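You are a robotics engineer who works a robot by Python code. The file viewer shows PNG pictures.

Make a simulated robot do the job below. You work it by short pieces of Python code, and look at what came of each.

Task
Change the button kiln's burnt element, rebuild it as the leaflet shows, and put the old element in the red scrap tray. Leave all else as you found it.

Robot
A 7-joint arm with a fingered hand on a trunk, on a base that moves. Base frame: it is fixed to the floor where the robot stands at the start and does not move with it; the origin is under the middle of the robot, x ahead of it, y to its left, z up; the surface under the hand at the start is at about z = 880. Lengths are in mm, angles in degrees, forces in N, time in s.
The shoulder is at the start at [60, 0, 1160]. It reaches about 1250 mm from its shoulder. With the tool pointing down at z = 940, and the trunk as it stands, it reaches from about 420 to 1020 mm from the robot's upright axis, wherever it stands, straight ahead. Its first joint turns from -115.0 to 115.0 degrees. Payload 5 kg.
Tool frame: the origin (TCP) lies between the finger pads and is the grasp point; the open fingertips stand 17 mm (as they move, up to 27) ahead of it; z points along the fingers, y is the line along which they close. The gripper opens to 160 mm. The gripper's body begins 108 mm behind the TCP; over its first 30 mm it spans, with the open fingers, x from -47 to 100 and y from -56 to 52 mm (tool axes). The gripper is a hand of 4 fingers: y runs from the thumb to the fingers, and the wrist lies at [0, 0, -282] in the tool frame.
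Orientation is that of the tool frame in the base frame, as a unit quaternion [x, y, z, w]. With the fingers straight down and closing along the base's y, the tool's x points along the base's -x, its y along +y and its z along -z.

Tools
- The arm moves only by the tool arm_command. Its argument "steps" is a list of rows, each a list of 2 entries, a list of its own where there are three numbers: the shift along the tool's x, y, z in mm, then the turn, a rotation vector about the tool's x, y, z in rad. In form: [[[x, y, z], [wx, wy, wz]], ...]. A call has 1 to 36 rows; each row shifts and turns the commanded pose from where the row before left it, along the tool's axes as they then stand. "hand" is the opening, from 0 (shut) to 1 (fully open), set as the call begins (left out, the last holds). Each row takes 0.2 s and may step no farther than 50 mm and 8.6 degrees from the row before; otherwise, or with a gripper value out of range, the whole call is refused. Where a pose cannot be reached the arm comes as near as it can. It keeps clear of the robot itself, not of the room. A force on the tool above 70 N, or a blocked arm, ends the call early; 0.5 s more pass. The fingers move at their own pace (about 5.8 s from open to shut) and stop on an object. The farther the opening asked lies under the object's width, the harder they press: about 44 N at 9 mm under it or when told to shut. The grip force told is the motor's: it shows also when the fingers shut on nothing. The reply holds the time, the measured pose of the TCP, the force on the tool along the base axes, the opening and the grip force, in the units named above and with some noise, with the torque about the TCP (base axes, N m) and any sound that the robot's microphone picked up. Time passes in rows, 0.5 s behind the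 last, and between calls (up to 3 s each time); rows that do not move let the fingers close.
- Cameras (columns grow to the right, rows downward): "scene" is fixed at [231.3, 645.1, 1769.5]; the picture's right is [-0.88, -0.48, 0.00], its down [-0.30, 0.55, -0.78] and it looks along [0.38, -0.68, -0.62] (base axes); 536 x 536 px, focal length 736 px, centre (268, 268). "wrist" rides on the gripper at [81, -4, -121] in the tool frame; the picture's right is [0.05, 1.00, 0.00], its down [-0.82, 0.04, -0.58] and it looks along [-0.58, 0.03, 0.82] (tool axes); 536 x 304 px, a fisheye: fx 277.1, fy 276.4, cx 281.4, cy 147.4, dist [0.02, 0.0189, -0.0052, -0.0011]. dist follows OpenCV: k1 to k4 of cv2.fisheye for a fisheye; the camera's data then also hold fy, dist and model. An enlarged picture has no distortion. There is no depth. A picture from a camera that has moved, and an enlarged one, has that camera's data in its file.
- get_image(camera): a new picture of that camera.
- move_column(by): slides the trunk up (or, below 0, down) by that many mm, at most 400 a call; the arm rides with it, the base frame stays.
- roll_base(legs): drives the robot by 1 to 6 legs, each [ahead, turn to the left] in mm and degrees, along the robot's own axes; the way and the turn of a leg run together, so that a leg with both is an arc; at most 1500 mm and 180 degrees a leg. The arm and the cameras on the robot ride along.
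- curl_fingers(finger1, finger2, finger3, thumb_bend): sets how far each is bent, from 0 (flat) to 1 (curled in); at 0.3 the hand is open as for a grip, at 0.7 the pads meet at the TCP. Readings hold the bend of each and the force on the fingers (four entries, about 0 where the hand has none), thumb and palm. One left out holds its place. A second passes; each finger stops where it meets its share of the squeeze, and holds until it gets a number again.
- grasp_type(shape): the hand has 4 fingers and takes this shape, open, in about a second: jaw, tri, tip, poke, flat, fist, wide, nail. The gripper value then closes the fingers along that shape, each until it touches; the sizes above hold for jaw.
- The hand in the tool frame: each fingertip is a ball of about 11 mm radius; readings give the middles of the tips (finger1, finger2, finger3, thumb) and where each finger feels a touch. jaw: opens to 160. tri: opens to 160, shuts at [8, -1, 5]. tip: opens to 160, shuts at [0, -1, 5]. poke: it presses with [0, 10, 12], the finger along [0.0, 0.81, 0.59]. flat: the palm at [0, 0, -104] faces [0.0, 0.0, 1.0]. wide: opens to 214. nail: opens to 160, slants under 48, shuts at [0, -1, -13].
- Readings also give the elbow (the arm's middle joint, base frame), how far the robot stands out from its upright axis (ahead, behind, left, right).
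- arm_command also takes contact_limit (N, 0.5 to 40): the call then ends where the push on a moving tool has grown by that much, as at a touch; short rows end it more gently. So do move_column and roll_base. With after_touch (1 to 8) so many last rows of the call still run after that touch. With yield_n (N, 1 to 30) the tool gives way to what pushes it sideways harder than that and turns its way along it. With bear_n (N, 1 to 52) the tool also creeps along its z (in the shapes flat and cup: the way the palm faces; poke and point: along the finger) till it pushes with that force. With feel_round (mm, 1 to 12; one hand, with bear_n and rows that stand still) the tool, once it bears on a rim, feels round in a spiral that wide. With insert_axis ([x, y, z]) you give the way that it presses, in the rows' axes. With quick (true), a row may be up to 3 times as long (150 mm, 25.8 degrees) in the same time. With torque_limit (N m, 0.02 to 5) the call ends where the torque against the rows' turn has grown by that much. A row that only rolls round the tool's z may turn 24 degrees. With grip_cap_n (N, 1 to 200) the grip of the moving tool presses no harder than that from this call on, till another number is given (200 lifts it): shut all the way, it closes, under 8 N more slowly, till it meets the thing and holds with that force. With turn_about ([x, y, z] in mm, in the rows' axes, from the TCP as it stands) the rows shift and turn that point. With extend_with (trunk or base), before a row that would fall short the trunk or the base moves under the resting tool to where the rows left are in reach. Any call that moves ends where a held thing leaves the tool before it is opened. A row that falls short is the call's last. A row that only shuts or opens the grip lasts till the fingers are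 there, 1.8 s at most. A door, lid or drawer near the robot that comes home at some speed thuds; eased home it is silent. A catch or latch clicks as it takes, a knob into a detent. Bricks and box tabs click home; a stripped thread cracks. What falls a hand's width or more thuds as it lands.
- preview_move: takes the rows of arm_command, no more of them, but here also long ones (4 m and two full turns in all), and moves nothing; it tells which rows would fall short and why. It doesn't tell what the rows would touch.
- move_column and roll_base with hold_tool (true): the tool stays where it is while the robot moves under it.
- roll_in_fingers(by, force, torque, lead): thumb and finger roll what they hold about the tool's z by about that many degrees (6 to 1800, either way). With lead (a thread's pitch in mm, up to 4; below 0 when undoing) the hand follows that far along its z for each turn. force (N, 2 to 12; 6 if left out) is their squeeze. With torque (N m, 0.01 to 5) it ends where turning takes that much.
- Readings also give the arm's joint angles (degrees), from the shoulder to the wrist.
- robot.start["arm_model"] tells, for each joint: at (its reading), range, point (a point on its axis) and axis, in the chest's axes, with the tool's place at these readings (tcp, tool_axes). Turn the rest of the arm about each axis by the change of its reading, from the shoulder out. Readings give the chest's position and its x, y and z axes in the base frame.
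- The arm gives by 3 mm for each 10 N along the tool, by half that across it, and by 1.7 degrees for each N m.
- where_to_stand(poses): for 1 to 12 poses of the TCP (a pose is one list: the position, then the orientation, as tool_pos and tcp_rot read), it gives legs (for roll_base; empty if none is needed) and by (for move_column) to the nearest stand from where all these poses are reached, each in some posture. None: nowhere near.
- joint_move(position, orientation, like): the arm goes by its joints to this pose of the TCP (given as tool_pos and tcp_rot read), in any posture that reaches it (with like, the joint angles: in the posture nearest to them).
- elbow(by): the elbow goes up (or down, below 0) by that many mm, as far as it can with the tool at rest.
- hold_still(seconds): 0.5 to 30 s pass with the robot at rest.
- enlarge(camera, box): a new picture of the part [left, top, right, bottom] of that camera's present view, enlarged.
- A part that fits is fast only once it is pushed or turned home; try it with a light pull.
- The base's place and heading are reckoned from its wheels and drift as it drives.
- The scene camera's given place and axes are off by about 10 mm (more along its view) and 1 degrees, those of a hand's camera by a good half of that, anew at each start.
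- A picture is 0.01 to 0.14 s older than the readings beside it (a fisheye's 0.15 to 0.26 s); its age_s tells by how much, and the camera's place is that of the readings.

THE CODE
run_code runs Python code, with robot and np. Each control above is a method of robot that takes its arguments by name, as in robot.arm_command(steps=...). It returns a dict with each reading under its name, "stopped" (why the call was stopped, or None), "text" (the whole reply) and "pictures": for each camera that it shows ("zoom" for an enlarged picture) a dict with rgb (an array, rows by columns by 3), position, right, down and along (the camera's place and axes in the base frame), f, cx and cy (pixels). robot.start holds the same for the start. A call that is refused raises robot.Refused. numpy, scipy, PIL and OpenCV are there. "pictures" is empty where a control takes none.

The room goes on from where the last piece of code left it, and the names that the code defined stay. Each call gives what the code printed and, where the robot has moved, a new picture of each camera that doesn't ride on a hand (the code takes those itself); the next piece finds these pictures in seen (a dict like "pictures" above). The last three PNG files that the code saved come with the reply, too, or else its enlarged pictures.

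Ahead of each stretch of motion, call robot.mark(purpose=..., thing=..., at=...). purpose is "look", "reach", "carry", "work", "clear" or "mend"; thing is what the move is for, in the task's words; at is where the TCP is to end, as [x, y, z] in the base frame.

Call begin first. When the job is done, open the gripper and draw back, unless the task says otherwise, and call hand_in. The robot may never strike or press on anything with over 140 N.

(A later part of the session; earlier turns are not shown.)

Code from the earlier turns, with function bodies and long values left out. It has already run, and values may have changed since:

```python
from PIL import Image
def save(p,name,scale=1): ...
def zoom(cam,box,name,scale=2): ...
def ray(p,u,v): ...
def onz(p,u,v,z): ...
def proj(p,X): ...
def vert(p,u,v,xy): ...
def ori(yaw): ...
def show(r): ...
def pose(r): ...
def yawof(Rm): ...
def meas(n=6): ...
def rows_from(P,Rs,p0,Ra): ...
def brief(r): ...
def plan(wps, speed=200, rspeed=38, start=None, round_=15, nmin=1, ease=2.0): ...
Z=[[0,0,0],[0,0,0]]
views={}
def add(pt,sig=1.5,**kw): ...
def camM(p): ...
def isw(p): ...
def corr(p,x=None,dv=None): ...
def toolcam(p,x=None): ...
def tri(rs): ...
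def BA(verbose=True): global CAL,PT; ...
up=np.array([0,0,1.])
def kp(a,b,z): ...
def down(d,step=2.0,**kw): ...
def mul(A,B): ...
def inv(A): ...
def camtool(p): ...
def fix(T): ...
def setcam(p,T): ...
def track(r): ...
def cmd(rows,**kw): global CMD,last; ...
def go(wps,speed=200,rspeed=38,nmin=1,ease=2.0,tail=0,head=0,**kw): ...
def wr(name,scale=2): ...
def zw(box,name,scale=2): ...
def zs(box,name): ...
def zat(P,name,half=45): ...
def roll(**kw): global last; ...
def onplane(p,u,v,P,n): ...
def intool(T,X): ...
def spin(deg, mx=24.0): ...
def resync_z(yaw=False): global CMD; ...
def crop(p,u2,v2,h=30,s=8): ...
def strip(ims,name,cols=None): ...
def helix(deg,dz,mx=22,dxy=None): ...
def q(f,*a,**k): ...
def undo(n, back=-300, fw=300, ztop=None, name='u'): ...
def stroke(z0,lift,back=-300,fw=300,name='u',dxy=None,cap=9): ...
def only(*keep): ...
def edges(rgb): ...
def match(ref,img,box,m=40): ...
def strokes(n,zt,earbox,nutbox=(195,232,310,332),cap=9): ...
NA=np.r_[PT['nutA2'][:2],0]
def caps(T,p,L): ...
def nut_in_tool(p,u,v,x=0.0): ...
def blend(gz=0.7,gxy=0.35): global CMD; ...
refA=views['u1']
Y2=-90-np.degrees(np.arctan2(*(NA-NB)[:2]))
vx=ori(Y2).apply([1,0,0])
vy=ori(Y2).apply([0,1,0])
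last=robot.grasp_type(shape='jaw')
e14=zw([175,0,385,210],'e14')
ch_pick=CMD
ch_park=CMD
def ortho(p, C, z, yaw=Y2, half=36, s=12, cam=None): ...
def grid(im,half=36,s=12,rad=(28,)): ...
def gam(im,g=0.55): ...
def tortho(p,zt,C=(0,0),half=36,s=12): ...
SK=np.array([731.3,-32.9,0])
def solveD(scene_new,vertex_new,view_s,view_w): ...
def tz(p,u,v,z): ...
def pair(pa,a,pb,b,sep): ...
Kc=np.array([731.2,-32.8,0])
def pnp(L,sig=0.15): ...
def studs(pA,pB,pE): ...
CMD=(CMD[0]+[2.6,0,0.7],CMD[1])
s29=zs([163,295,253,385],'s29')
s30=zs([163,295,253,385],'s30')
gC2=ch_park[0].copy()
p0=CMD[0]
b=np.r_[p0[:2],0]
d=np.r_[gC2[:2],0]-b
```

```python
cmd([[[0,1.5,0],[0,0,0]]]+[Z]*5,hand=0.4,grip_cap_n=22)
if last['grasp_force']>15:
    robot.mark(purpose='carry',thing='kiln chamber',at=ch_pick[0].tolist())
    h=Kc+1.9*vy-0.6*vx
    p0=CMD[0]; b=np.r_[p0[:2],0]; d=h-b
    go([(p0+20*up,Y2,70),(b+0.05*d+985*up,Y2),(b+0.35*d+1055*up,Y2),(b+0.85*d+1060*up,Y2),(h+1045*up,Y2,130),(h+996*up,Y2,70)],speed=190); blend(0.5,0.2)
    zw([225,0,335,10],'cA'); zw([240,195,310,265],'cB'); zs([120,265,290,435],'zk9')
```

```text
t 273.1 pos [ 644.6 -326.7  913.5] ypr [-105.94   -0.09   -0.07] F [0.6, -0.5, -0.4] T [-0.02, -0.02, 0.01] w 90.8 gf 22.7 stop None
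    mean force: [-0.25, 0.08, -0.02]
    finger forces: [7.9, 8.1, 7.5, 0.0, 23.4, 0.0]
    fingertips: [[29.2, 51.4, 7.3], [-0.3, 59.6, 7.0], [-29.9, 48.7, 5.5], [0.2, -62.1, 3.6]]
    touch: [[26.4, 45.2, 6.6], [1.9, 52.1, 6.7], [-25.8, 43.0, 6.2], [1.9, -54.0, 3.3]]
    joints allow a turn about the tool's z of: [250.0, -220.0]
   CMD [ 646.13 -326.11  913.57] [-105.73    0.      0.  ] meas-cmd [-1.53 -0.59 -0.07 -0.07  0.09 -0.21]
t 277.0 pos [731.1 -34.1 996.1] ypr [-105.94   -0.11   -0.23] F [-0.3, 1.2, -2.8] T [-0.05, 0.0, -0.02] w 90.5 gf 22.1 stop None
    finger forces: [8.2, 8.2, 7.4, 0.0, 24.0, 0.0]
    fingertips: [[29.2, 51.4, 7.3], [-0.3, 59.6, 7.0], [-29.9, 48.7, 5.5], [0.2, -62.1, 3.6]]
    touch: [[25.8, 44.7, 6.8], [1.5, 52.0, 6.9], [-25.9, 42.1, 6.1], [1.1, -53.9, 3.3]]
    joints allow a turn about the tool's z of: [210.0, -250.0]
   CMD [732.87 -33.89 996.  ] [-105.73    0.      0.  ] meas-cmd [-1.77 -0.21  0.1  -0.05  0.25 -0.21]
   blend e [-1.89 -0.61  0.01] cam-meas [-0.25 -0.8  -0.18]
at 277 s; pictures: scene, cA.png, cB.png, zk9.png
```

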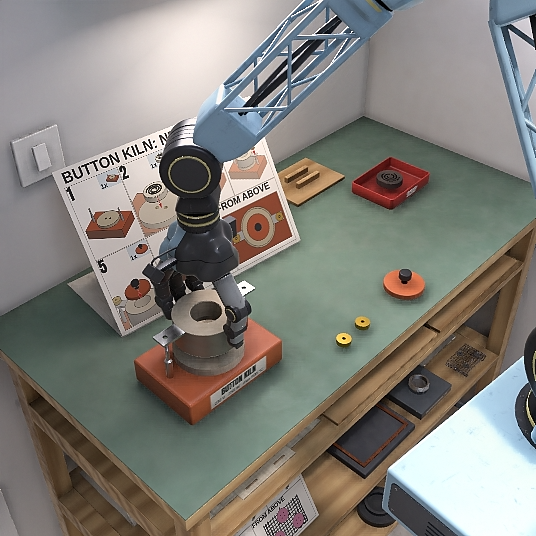

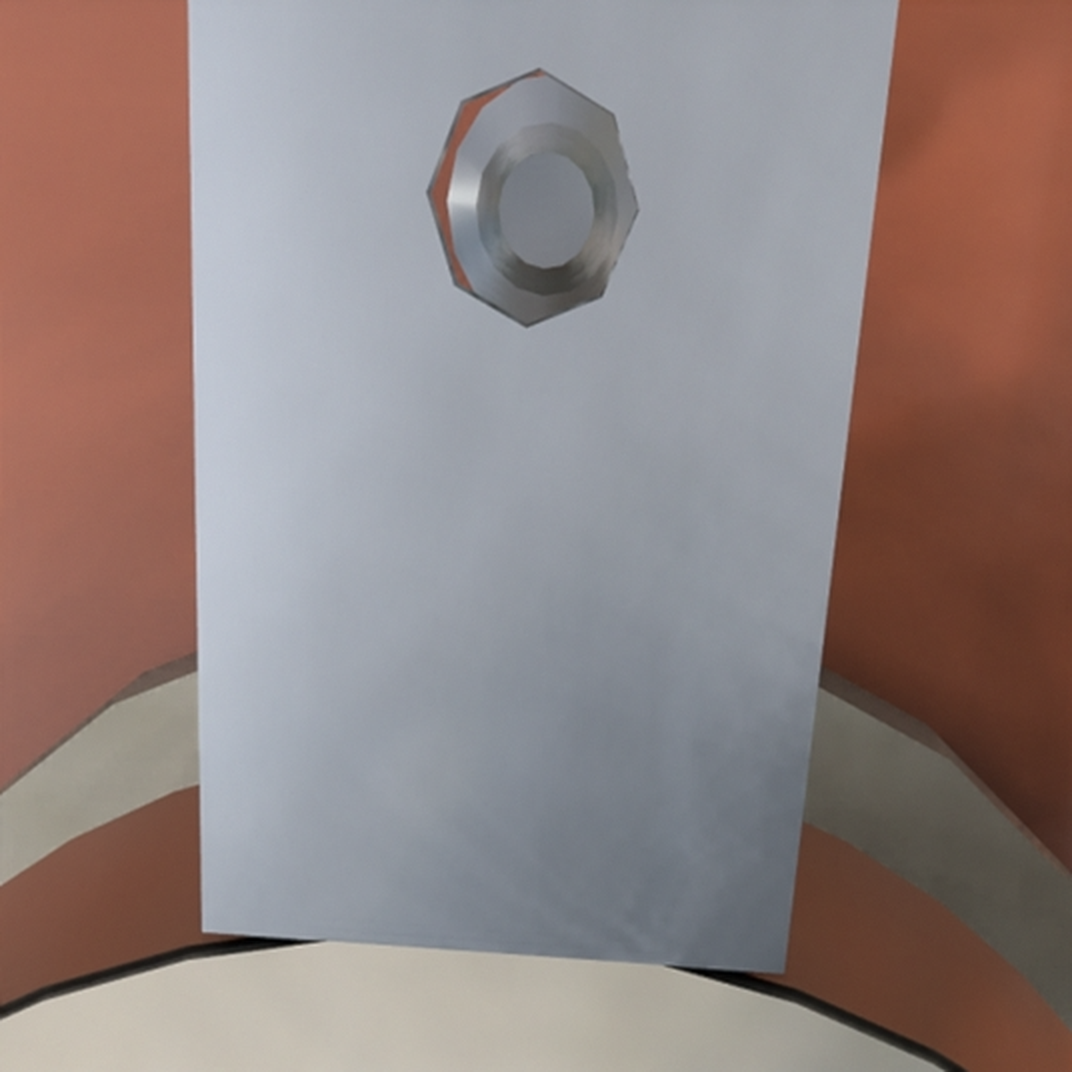

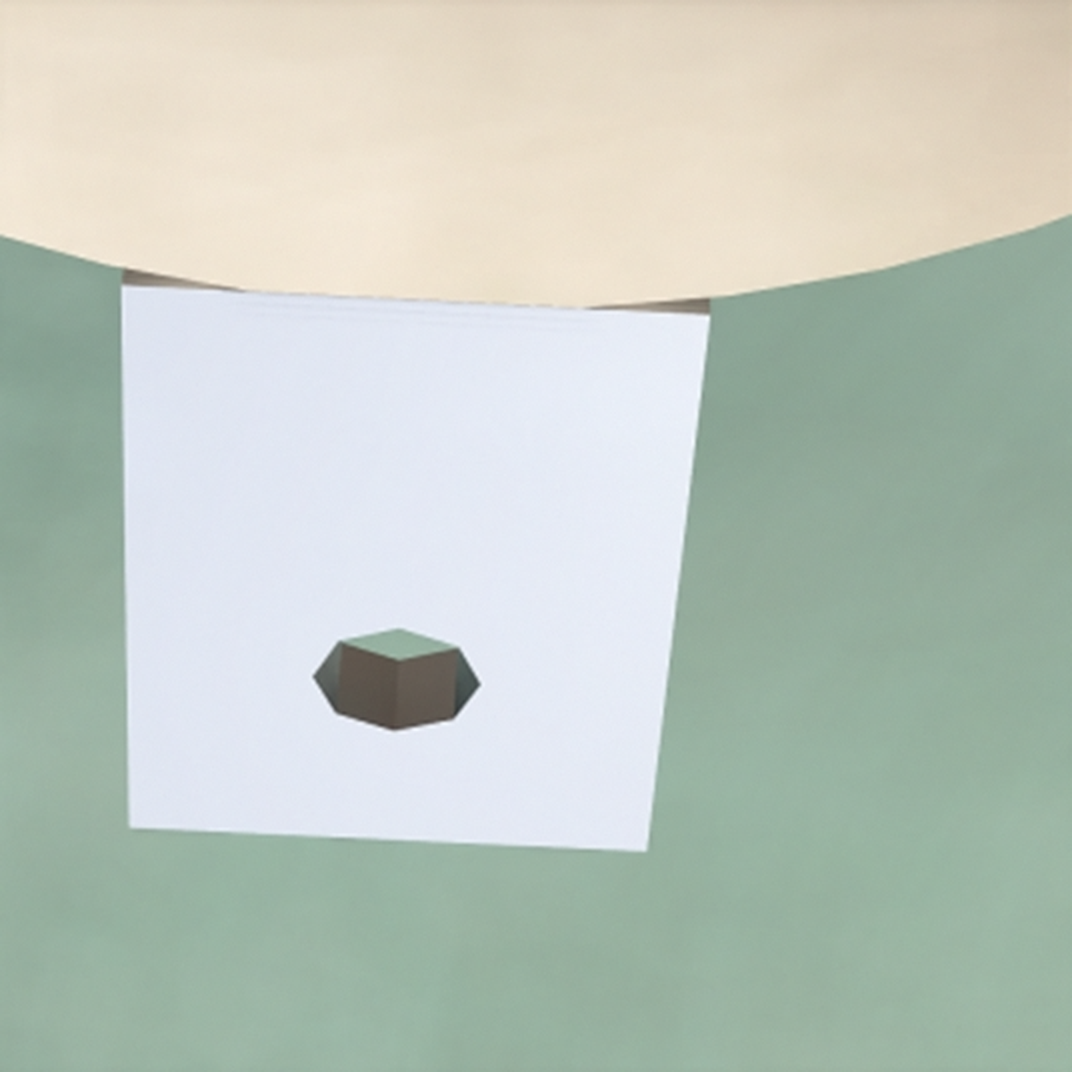

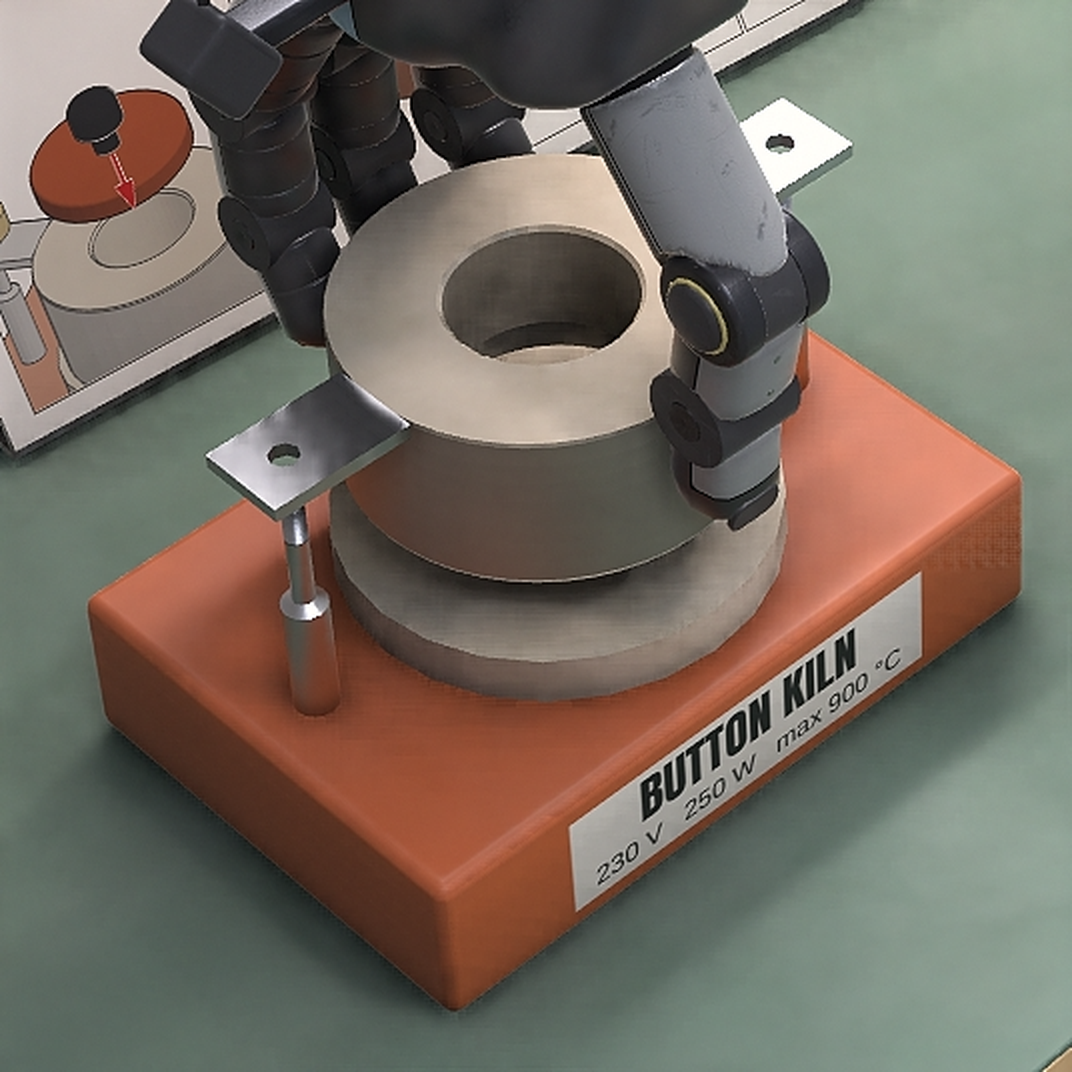

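```python
hA,hB=pair(views['cA'],(533,201),views['cB'],(397,680),158.5)
sA=tz(views['cA'],547,210,CMD[0][2]-1001.1); print('stud A',sA,'A off',sA-hA)
c=corr(views['zk9']); c8=corr(views['zk8'])
SA=onz(c8,289/2,486/2,1001.1); SB=onz(c8,779.5/2,171/2,1001.1)
for z in (1010.5,1011.5,1012.5):
    dA=SA-onz(c,283.5/2,454/2,z); dB=SB-onz(c,780/2,143/2,z); print(z,'A',dA@vx,dA@vy,'B',dB@vx,dB@vy)
```

```text
A [ 81.04  -1.96 -15.25] B [-77.46  -2.52 -15.25] mid [  1.79  -2.24 -15.25] ang 0.20
stud A [80.78 -1.45 -5.09] A off [-0.26  0.51 10.16]
1010.5 A 0.3738982037174224 -1.0622844857287443 B 0.1768256294282726 0.407328206676438
1011.5 A -0.2147686350232702 -0.18072488609183493 B -0.6221687449852425 1.2865271911140337
1012.5 A -0.8034354737639011 0.7008347135452933 B -1.4211631193988363 2.1657261755517694
at 277 s; pictures: none, as the robot has not moved
```

```python
cmd([[[-0.25,0.55,1.5],[0,0,np.radians(-0.22)]]]*2+[[[0,0,2.0],[0,0,0]]]*13,contact_limit=6)
zw([225,0,335,10],'cA2'); zw([240,215,310,285],'cB2'); zs([120,265,290,435],'zk10')
strip([Image.fromarray(views[k]['rgb']) for k in ('cA2','cB2')],'cmp.png',2); only('zk10')
```

```text
t 280.5 pos [732.3 -34.8 973.3] ypr [-105.53   -0.32    0.04] F [0.7, -1.4, -0.6] T [-0.05, -0.06, -0.01] w 90.4 gf 21.8 stop stopped in row 15: the force on the tool changed by as much as was asked; the commanded pose now lies on the row's line, as far along as the tool got
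    finger forces: [8.2, 8.3, 7.5, 0.0, 24.4, 0.1]
    fingertips: [[29.2, 51.4, 7.3], [-0.3, 59.6, 7.0], [-29.9, 48.7, 5.5], [0.4, -64.0, 4.0]]
    touch: [[26.2, 45.4, 7.0], [1.9, 51.2, 7.3], [-25.8, 42.1, 6.0], [2.0, -54.1, 3.6]]
    joints allow a turn about the tool's z of: [210.0, -250.0]
    stopped in row 15: the force on the tool changed by as much as was asked; the commanded pose now lies on the row's line, as far along as the tool got
   cam-cmd [-1.14 -0.03 -0.24]
   CMD [733.41 -34.79 973.06] [-105.29    0.      0.  ] meas-cmd [-1.11 -0.01  0.24 -0.32  0.04 -0.24]
at 280 s; pictures: scene, zk10.png, cmp.png
```

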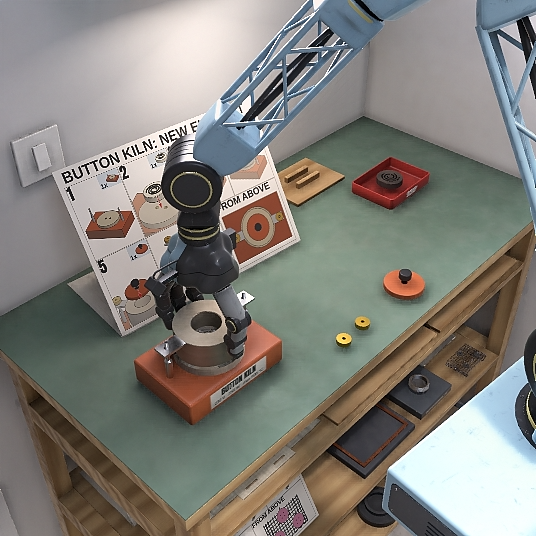

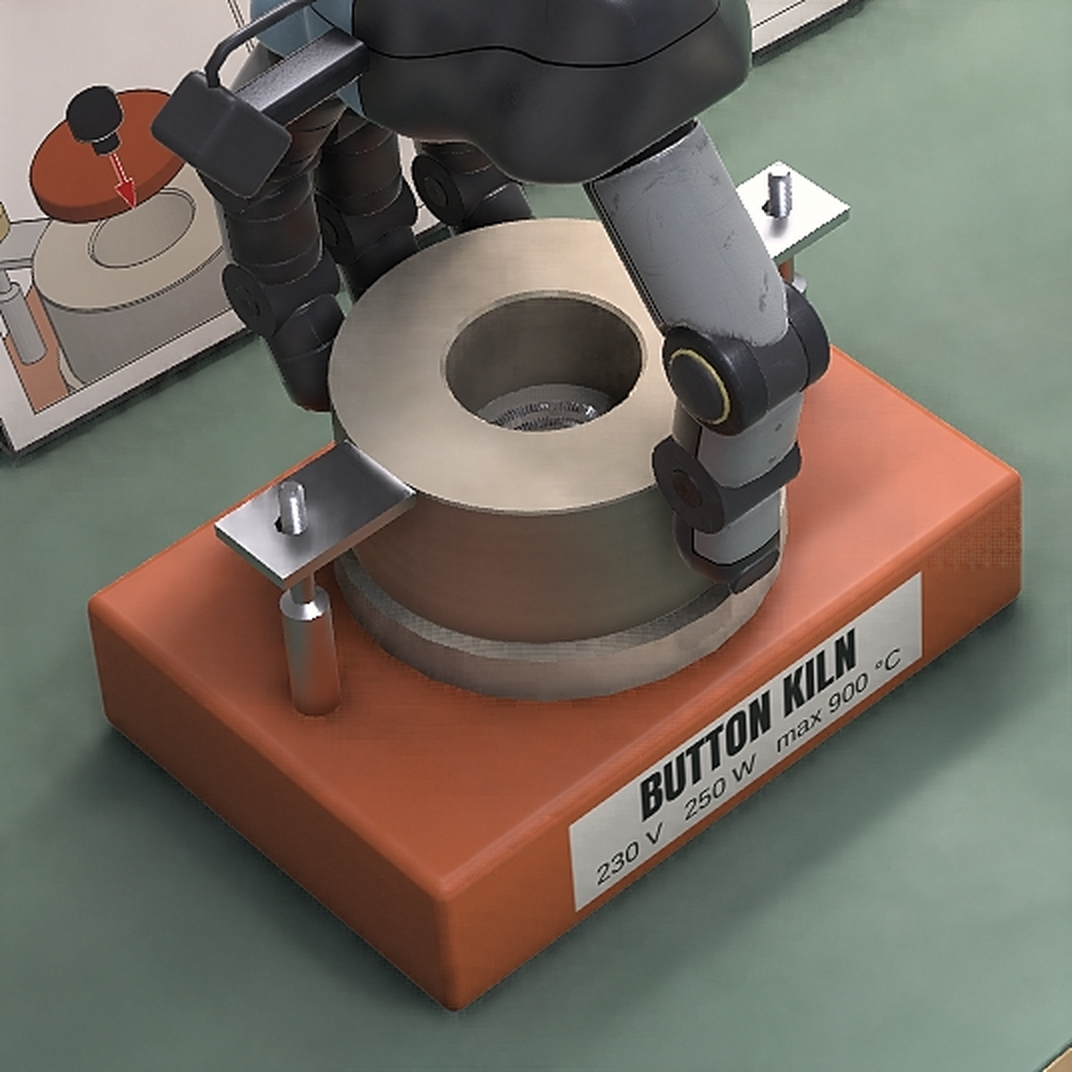

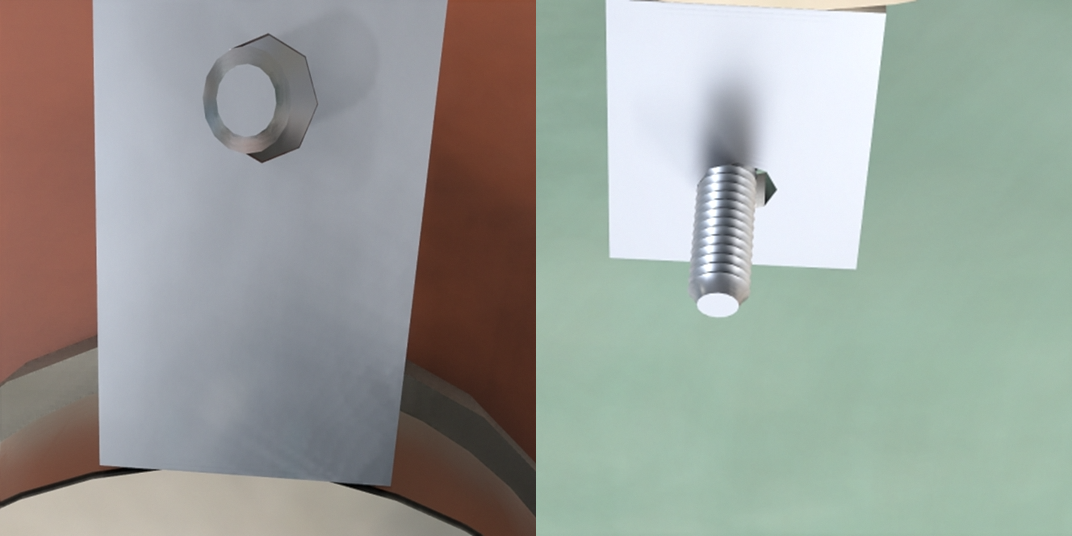

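```python
q(cmd,[[[0,-0.9,0.2],[0,0,0]]])
robot.mark(purpose='clear',thing='kiln chamber',at=(CMD[0]+65*up).tolist())
q(cmd,[Z],hand=0.74)
p0=CMD[0]
go([(p0+45*up,Y2,110),(p0+80*up-25*vy-10*vx,Y2+10)],speed=160,hand=1.0)
last=robot.grasp_type(shape='tip')
zs([120,265,290,435],'zk11'); s31=zs([310,285,400,375],'s31')
print(match(views['s15']['rgb'],s31['rgb'],(150,280,255,380)),match(views['s15']['rgb'],s31['rgb'],(260,180,365,280)))
PA=onz(corr(s31),404/2,635/2,896.5); PB=onz(corr(s31),626/2,434/2,896.5)
print(PA,onz(corr(views['e13']),494/2,542/2,898.3),onz(corr(e14),118/2,965/2,896.5),onz(corr(views['e16']),202/2,779/2,896.5))
print(PB,onz(corr(views['e13']),487/2,999/2,896.5),onz(corr(views['e11']),453/2,527/2,896.5),onz(corr(views['e16']),232/2,859/2,896.5))
```

```text
t 280.8 z 972.9 yaw -105 e [-0.34 -0.35  0.34] F [1.0, 0.1, 0.2] Tz -0.02 w 90.4 gf 21.6 stop None []
t 282.5 z 972.9 yaw -105 e [ 0.46 -0.55 -0.16] F [0.23, 0.44, 0.21] Tz -0.01 w 119.0 gf 0.0 stop None []
t 284.2 pos [ 705.5  -37.  1051.8] ypr [-95.59   0.     0.  ] F [-0.6, -0.6, 0.8] T [0.01, -0.01, -0.01] w 159.9 gf 0.1 stop None
    finger forces: [0.0, 0.0, 0.0, 0.1, 0.0, 0.0]
    fingertips: [[30.2, 90.1, 5.7], [0.3, 90.0, 7.4], [-30.0, 90.4, 6.1], [-0.3, -92.4, 4.3]]
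    joints allow a turn about the tool's z of: [160.0, -240.0]
   CMD [ 705.77  -37.4  1052.86] [-95.73   0.     0.  ] meas-cmd [-0.27  0.4  -1.06 -0.   -0.    0.13]
(array([ 0., -0.]), np.float32(0.997441)) (array([-0.,  0.]), np.float32(0.9970159))
[ 564.91 -190.37  896.5 ] [ 562.93 -190.52  898.3 ] [ 564.19 -190.6   896.5 ] [ 562.87 -188.67  896.5 ]
[ 553.99 -243.8   896.5 ] [ 550.06 -243.01  896.5 ] [ 552.62 -245.75  896.5 ] [ 551.07 -242.62  896.5 ]
at 285 s; pictures: scene, zk11.png, s31.png
```

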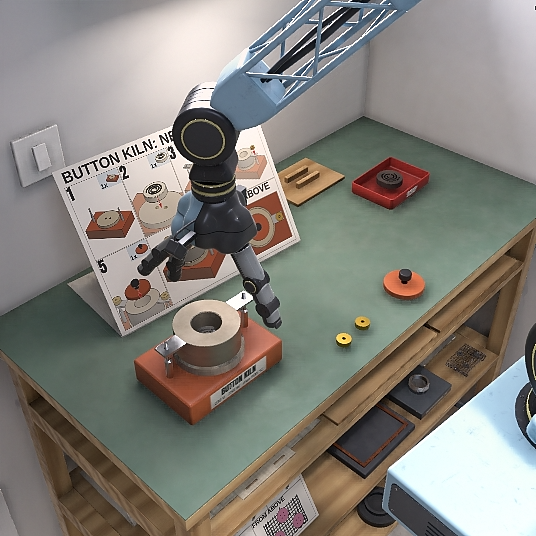

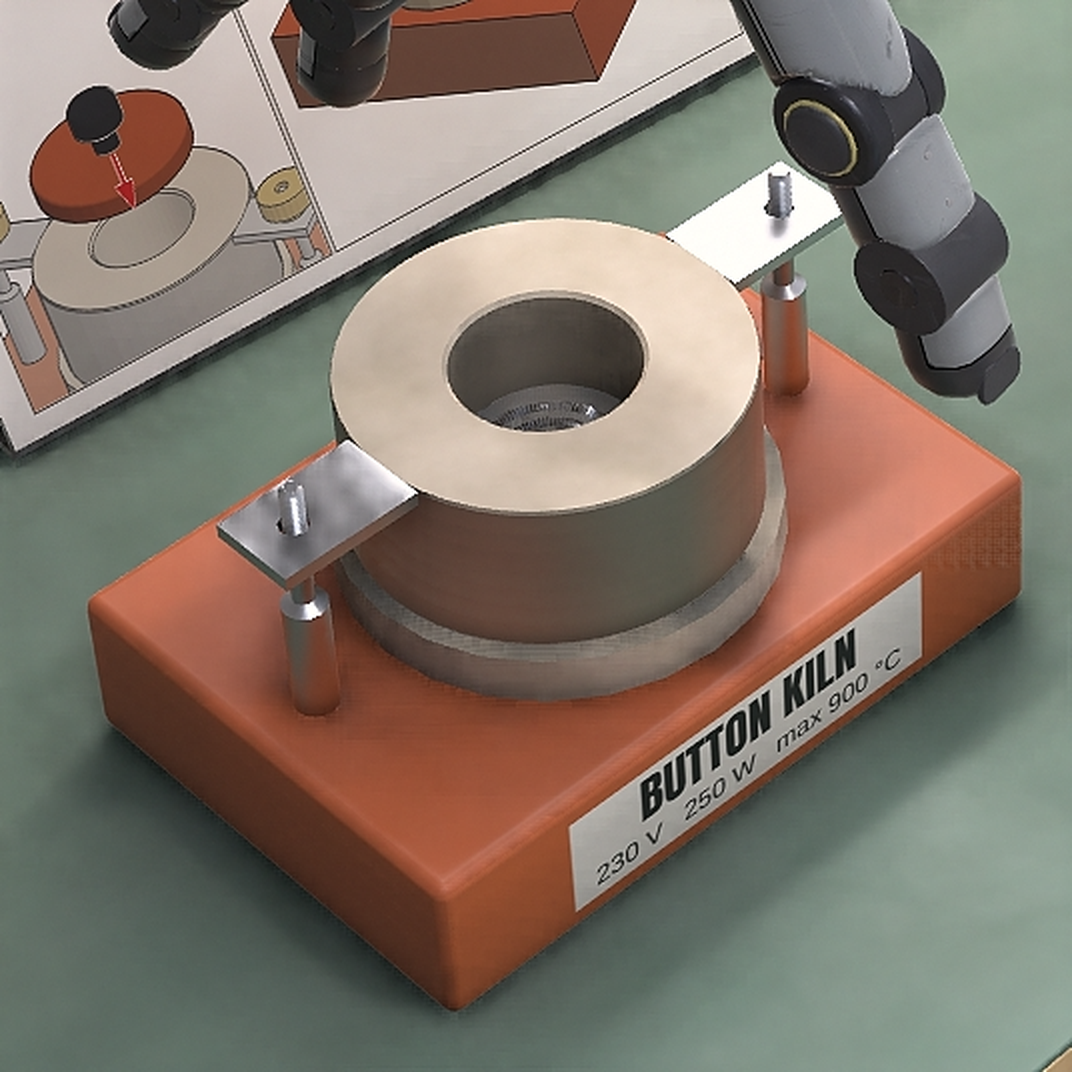

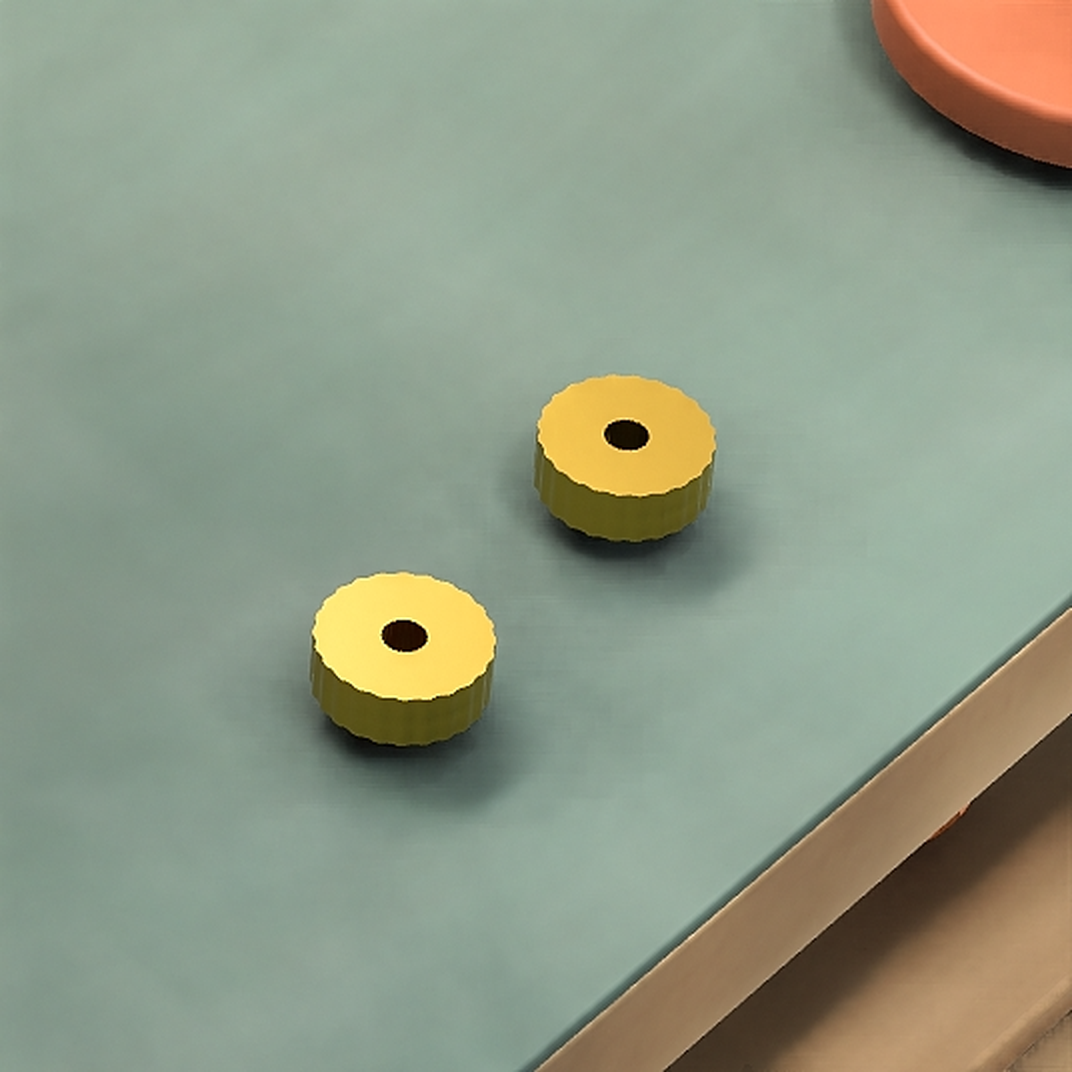

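```python
YN=72
PA=np.array([563.5,-190.0,0]); PB=np.array([551.3,-243.4,0]); wy=ori(YN).apply([0,1,0]); wx=ori(YN).apply([1,0,0])
g=PA+0.7*wy
robot.mark(purpose='reach',thing='brass nut (left)',at=(g+898.5*up).tolist())
go([(g+1020*up+20*vx+15*vy,YN-25),(g+950*up,YN),(g+905*up,YN,70)],speed=160,rspeed=75,hand=0.24,quick=True); blend(0.5,0.3)
p=zw([240,95,310,165],'u0'); zw([205,60,355,210],'e35')
```

```text
t 289.2 pos [ 562.6 -189.   905. ] ypr [71.77 -0.09 -0.07] F [0.3, 1.0, 0.3] T [0.0, 0.0, -0.02] w 38.0 gf 0.0 stop None
    finger forces: [0.1, 0.0, 0.0, 0.1, 0.0, 0.0]
    fingertips: [[30.6, 121.4, -10.0], [-0.6, 30.0, 5.8], [-30.3, 124.4, -14.6], [-0.2, -30.8, 3.7]]
    joints allow a turn about the tool's z of: [360.0, -60.0]
   CMD [ 562.83 -189.78  905.  ] [72.  0.  0.] meas-cmd [-0.23  0.78  0.    0.07 -0.09 -0.23]
   blend e [-1.    0.36 -0.59] cam-meas [-1.53 -0.84 -1.18]
at 289 s; pictures: scene, u0.png, e35.png
```

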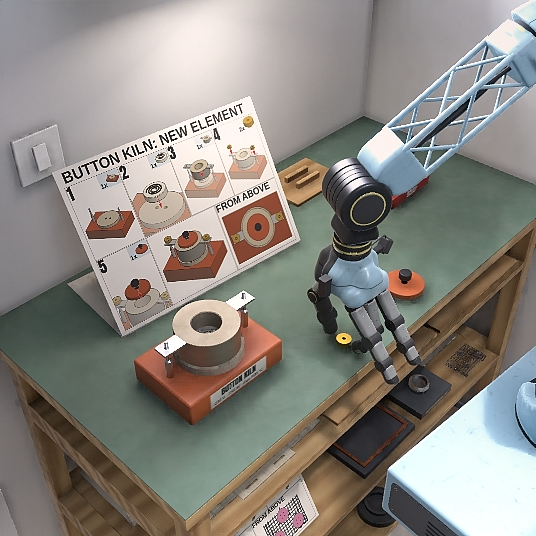

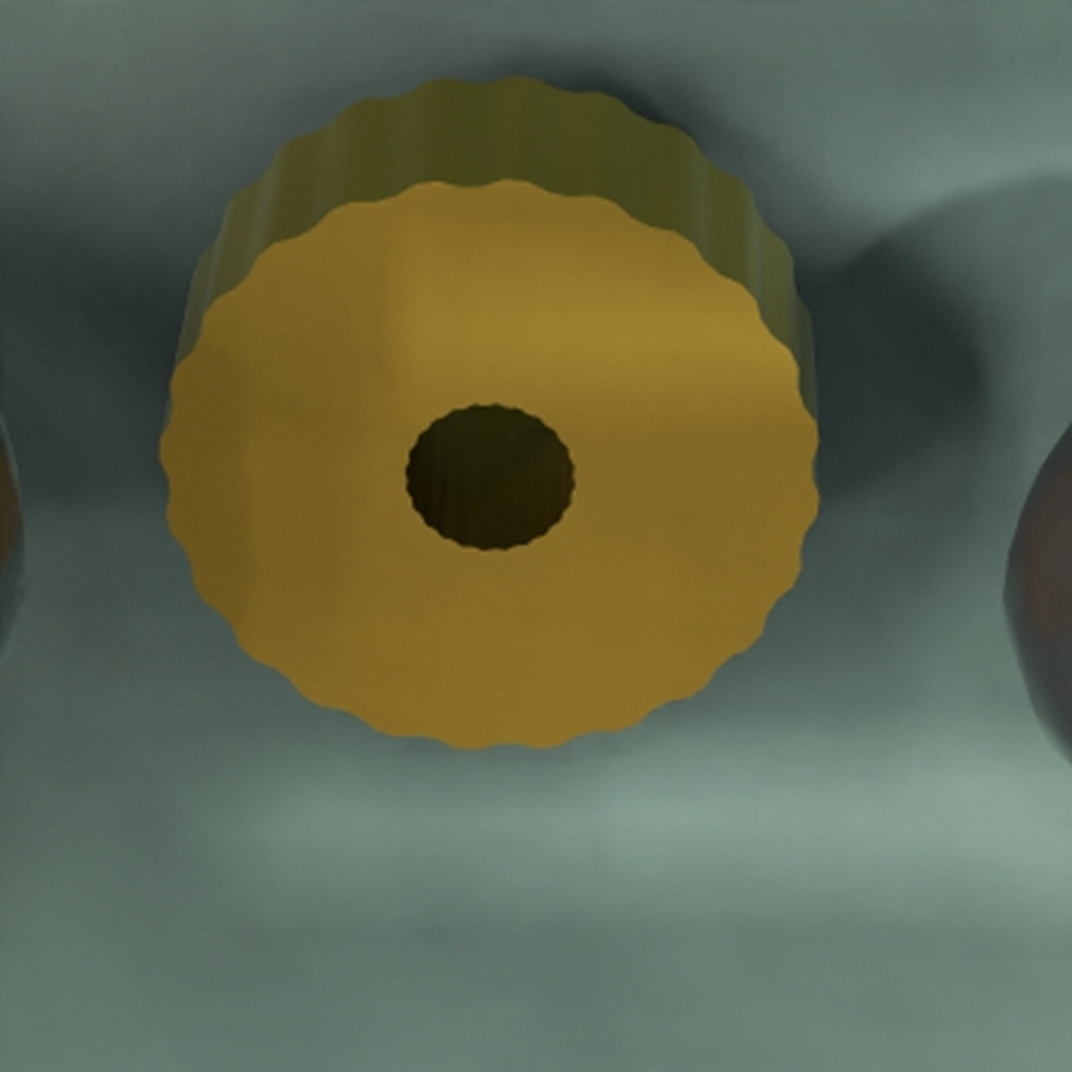

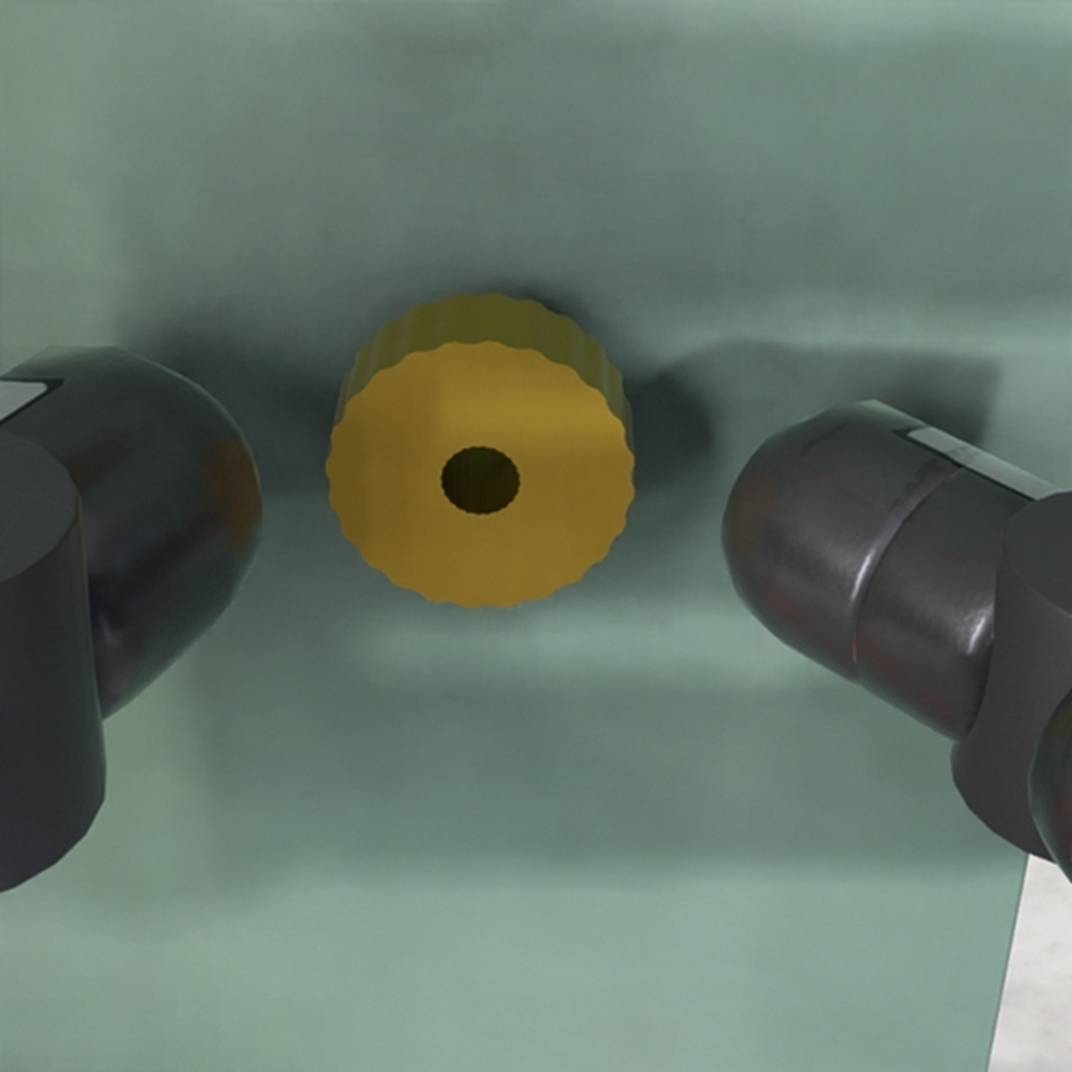

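```python
print(tz(views['u0'],490,477,CMD[0][2]-896.5))
cmd([[[0,-0.4,1.5],[0,0,0]]]*2+[[[0,0,1.0],[0,0,0]]]*7,contact_limit=1.5)
zw([240,95,310,165],'u0')
cmd([Z]*3,hand=0.1,grip_cap_n=9)
zw([240,95,310,165],'u1'); zs([300,295,390,385],'s32')
strip([Image.fromarray(p['rgb']) for p in (views['u0'],views['u1'],refA)],'cmp.png',3); only('s32')
```

```text
[ 0.28 -1.83  8.21]
t 291.2 pos [ 564.5 -191.8  899. ] ypr [71.61 -0.25 -0.04] F [0.1, 0.8, 0.0] T [-0.04, -0.02, 0.01] w 38.2 gf 0.0 stop stopped in row 7: the force on the tool changed by as much as was asked; the commanded pose now lies on the row's line, as far along as the tool got
    finger forces: [0.0, 0.4, 0.0, 0.0, 0.0, 0.1]
    fingertips: [[30.3, 119.6, -9.5], [-0.6, 30.0, 5.8], [-30.3, 124.4, -14.6], [-0.2, -30.8, 3.7]]
    touch: [-, [3.7, 29.5, 19.0], -, -]
    joints allow a turn about the tool's z of: [360.0, -60.0]
    stopped in row 7: the force on the tool changed by as much as was asked; the commanded pose now lies on the row's line, as far along as the tool got
   cam-cmd [ 0.09 -1.33 -0.49]
   CMD [ 563.3  -189.92  898.51] [72.  0.  0.] meas-cmd [ 1.2  -1.88  0.49  0.23 -0.12 -0.39]
t 293.1 pos [ 564.6 -191.7  899.1] ypr [71.61 -0.09 -0.07] F [0.3, 0.9, 0.8] T [0.01, -0.02, 0.02] w 23.0 gf 8.9 stop None
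    mean force: [0.23, 0.21, 0.12]
    finger forces: [0.1, 7.0, 0.0, 0.0, 7.2, 0.0]
    fingertips: [[29.5, 101.1, 0.5], [0.1, 20.0, 5.8], [-29.8, 101.1, 1.9], [0.5, -23.5, 4.2]]
    touch: [-, [-0.8, 11.6, 5.2], -, [0.3, -13.2, 5.3]]
    joints allow a turn about the tool's z of: [360.0, -60.0]
   CMD [ 563.3  -189.92  898.51] [72.  0.  0.] meas-cmd [ 1.3  -1.78  0.59  0.07 -0.09 -0.39]
at 293 s; pictures: scene, s32.png, cmp.png
```

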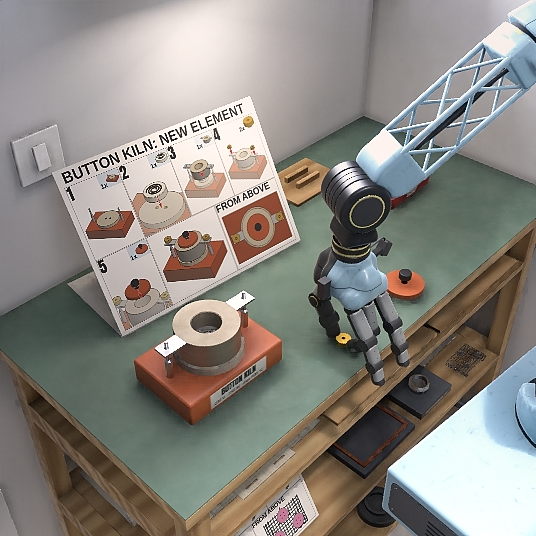

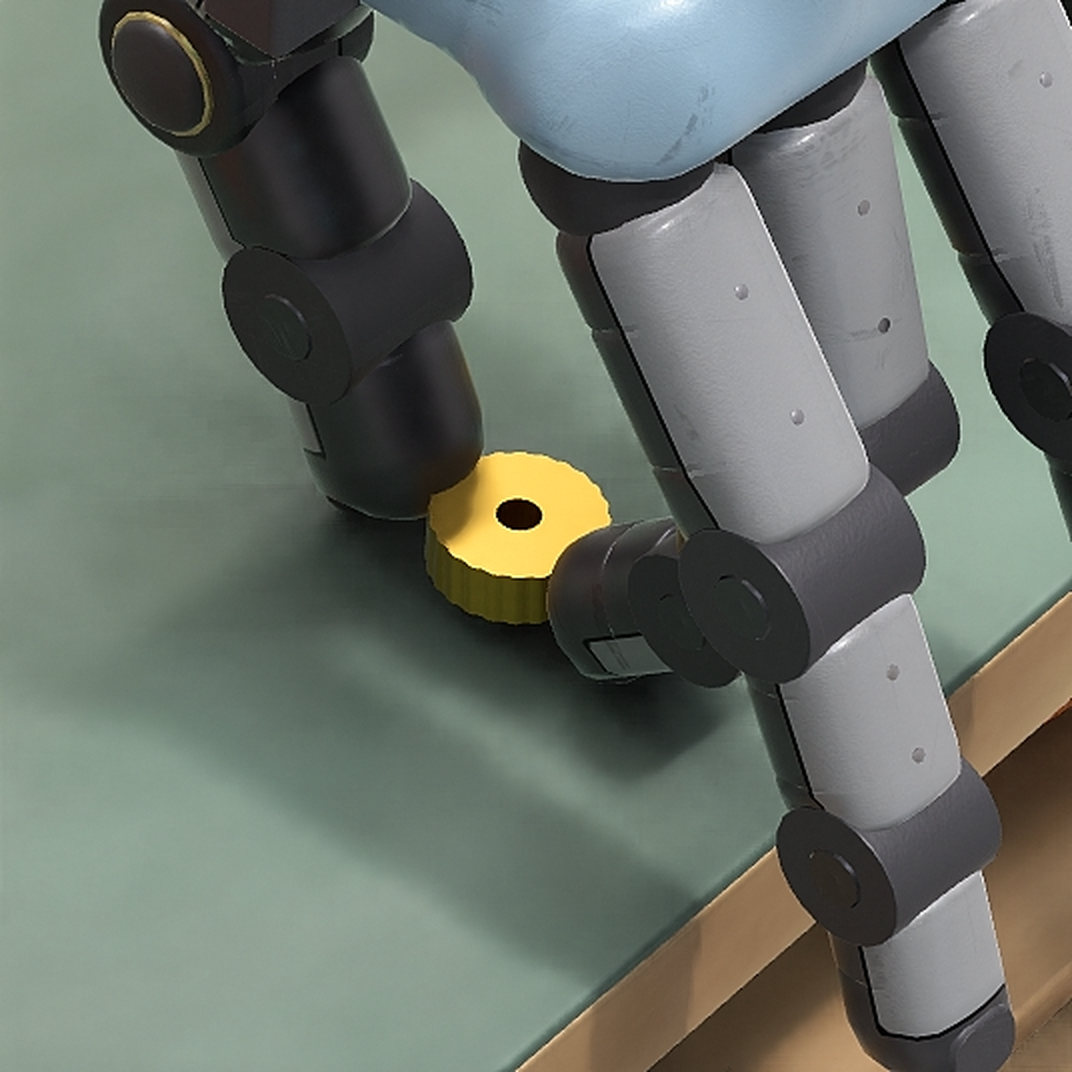

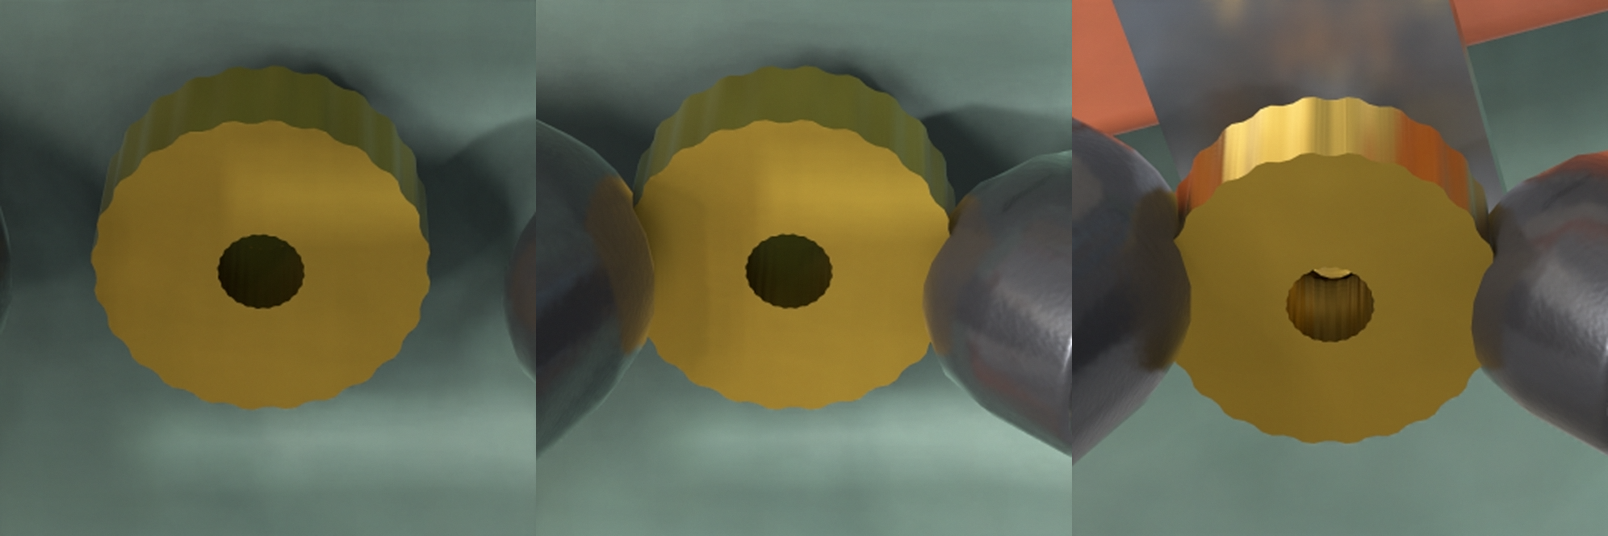

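```python
nt=tz(views['u1'],506,542,2.2); print(nt)
YA=90
h=NA-ori(YA).apply([nt[0],nt[1],0])*[1,1,0]
robot.mark(purpose='carry',thing='brass nut (left)',at=(h+1008*up).tolist())
p0=CMD[0]; b=np.r_[p0[:2],0]; d=h-b
go([(p0+16*up,YN,50),(b+0.1*d+1010*up,YN+2),(b+0.5*d+1055*up,YN+10),(h+1048*up-0.03*d,YA),(h+1020.5*up,YA,60)],speed=190); blend(0.5,0.3)
zw([205,30,355,180],'e36'); zs([120,290,210,380],'s33')
```

```text
[ 1.01 -1.06  2.2 ]
t 296.7 pos [ 751.2   45.4 1020.2] ypr [90.   -0.08 -0.08] F [0.1, -1.1, 0.7] T [0.02, -0.03, -0.01] w 22.9 gf 8.8 stop None
    finger forces: [0.0, 6.9, 0.1, 0.0, 6.8, 0.0]
    fingertips: [[30.6, 95.0, 5.3], [0.1, 20.0, 5.8], [-29.6, 95.3, 5.8], [0.5, -23.5, 4.2]]
    touch: [-, [0.5, 12.2, 5.8], -, [0.1, -12.9, 6.1]]
    joints allow a turn about the tool's z of: [360.0, -60.0]
   CMD [ 751.38   44.52 1020.5 ] [90.  0.  0.] meas-cmd [-0.18  0.88 -0.3   0.08 -0.08  0.  ]
   blend e [-0.09  0.44 -0.6 ] cam-meas [ 0.18 -0.88 -0.59]
at 297 s; pictures: scene, e36.png, s33.png
```

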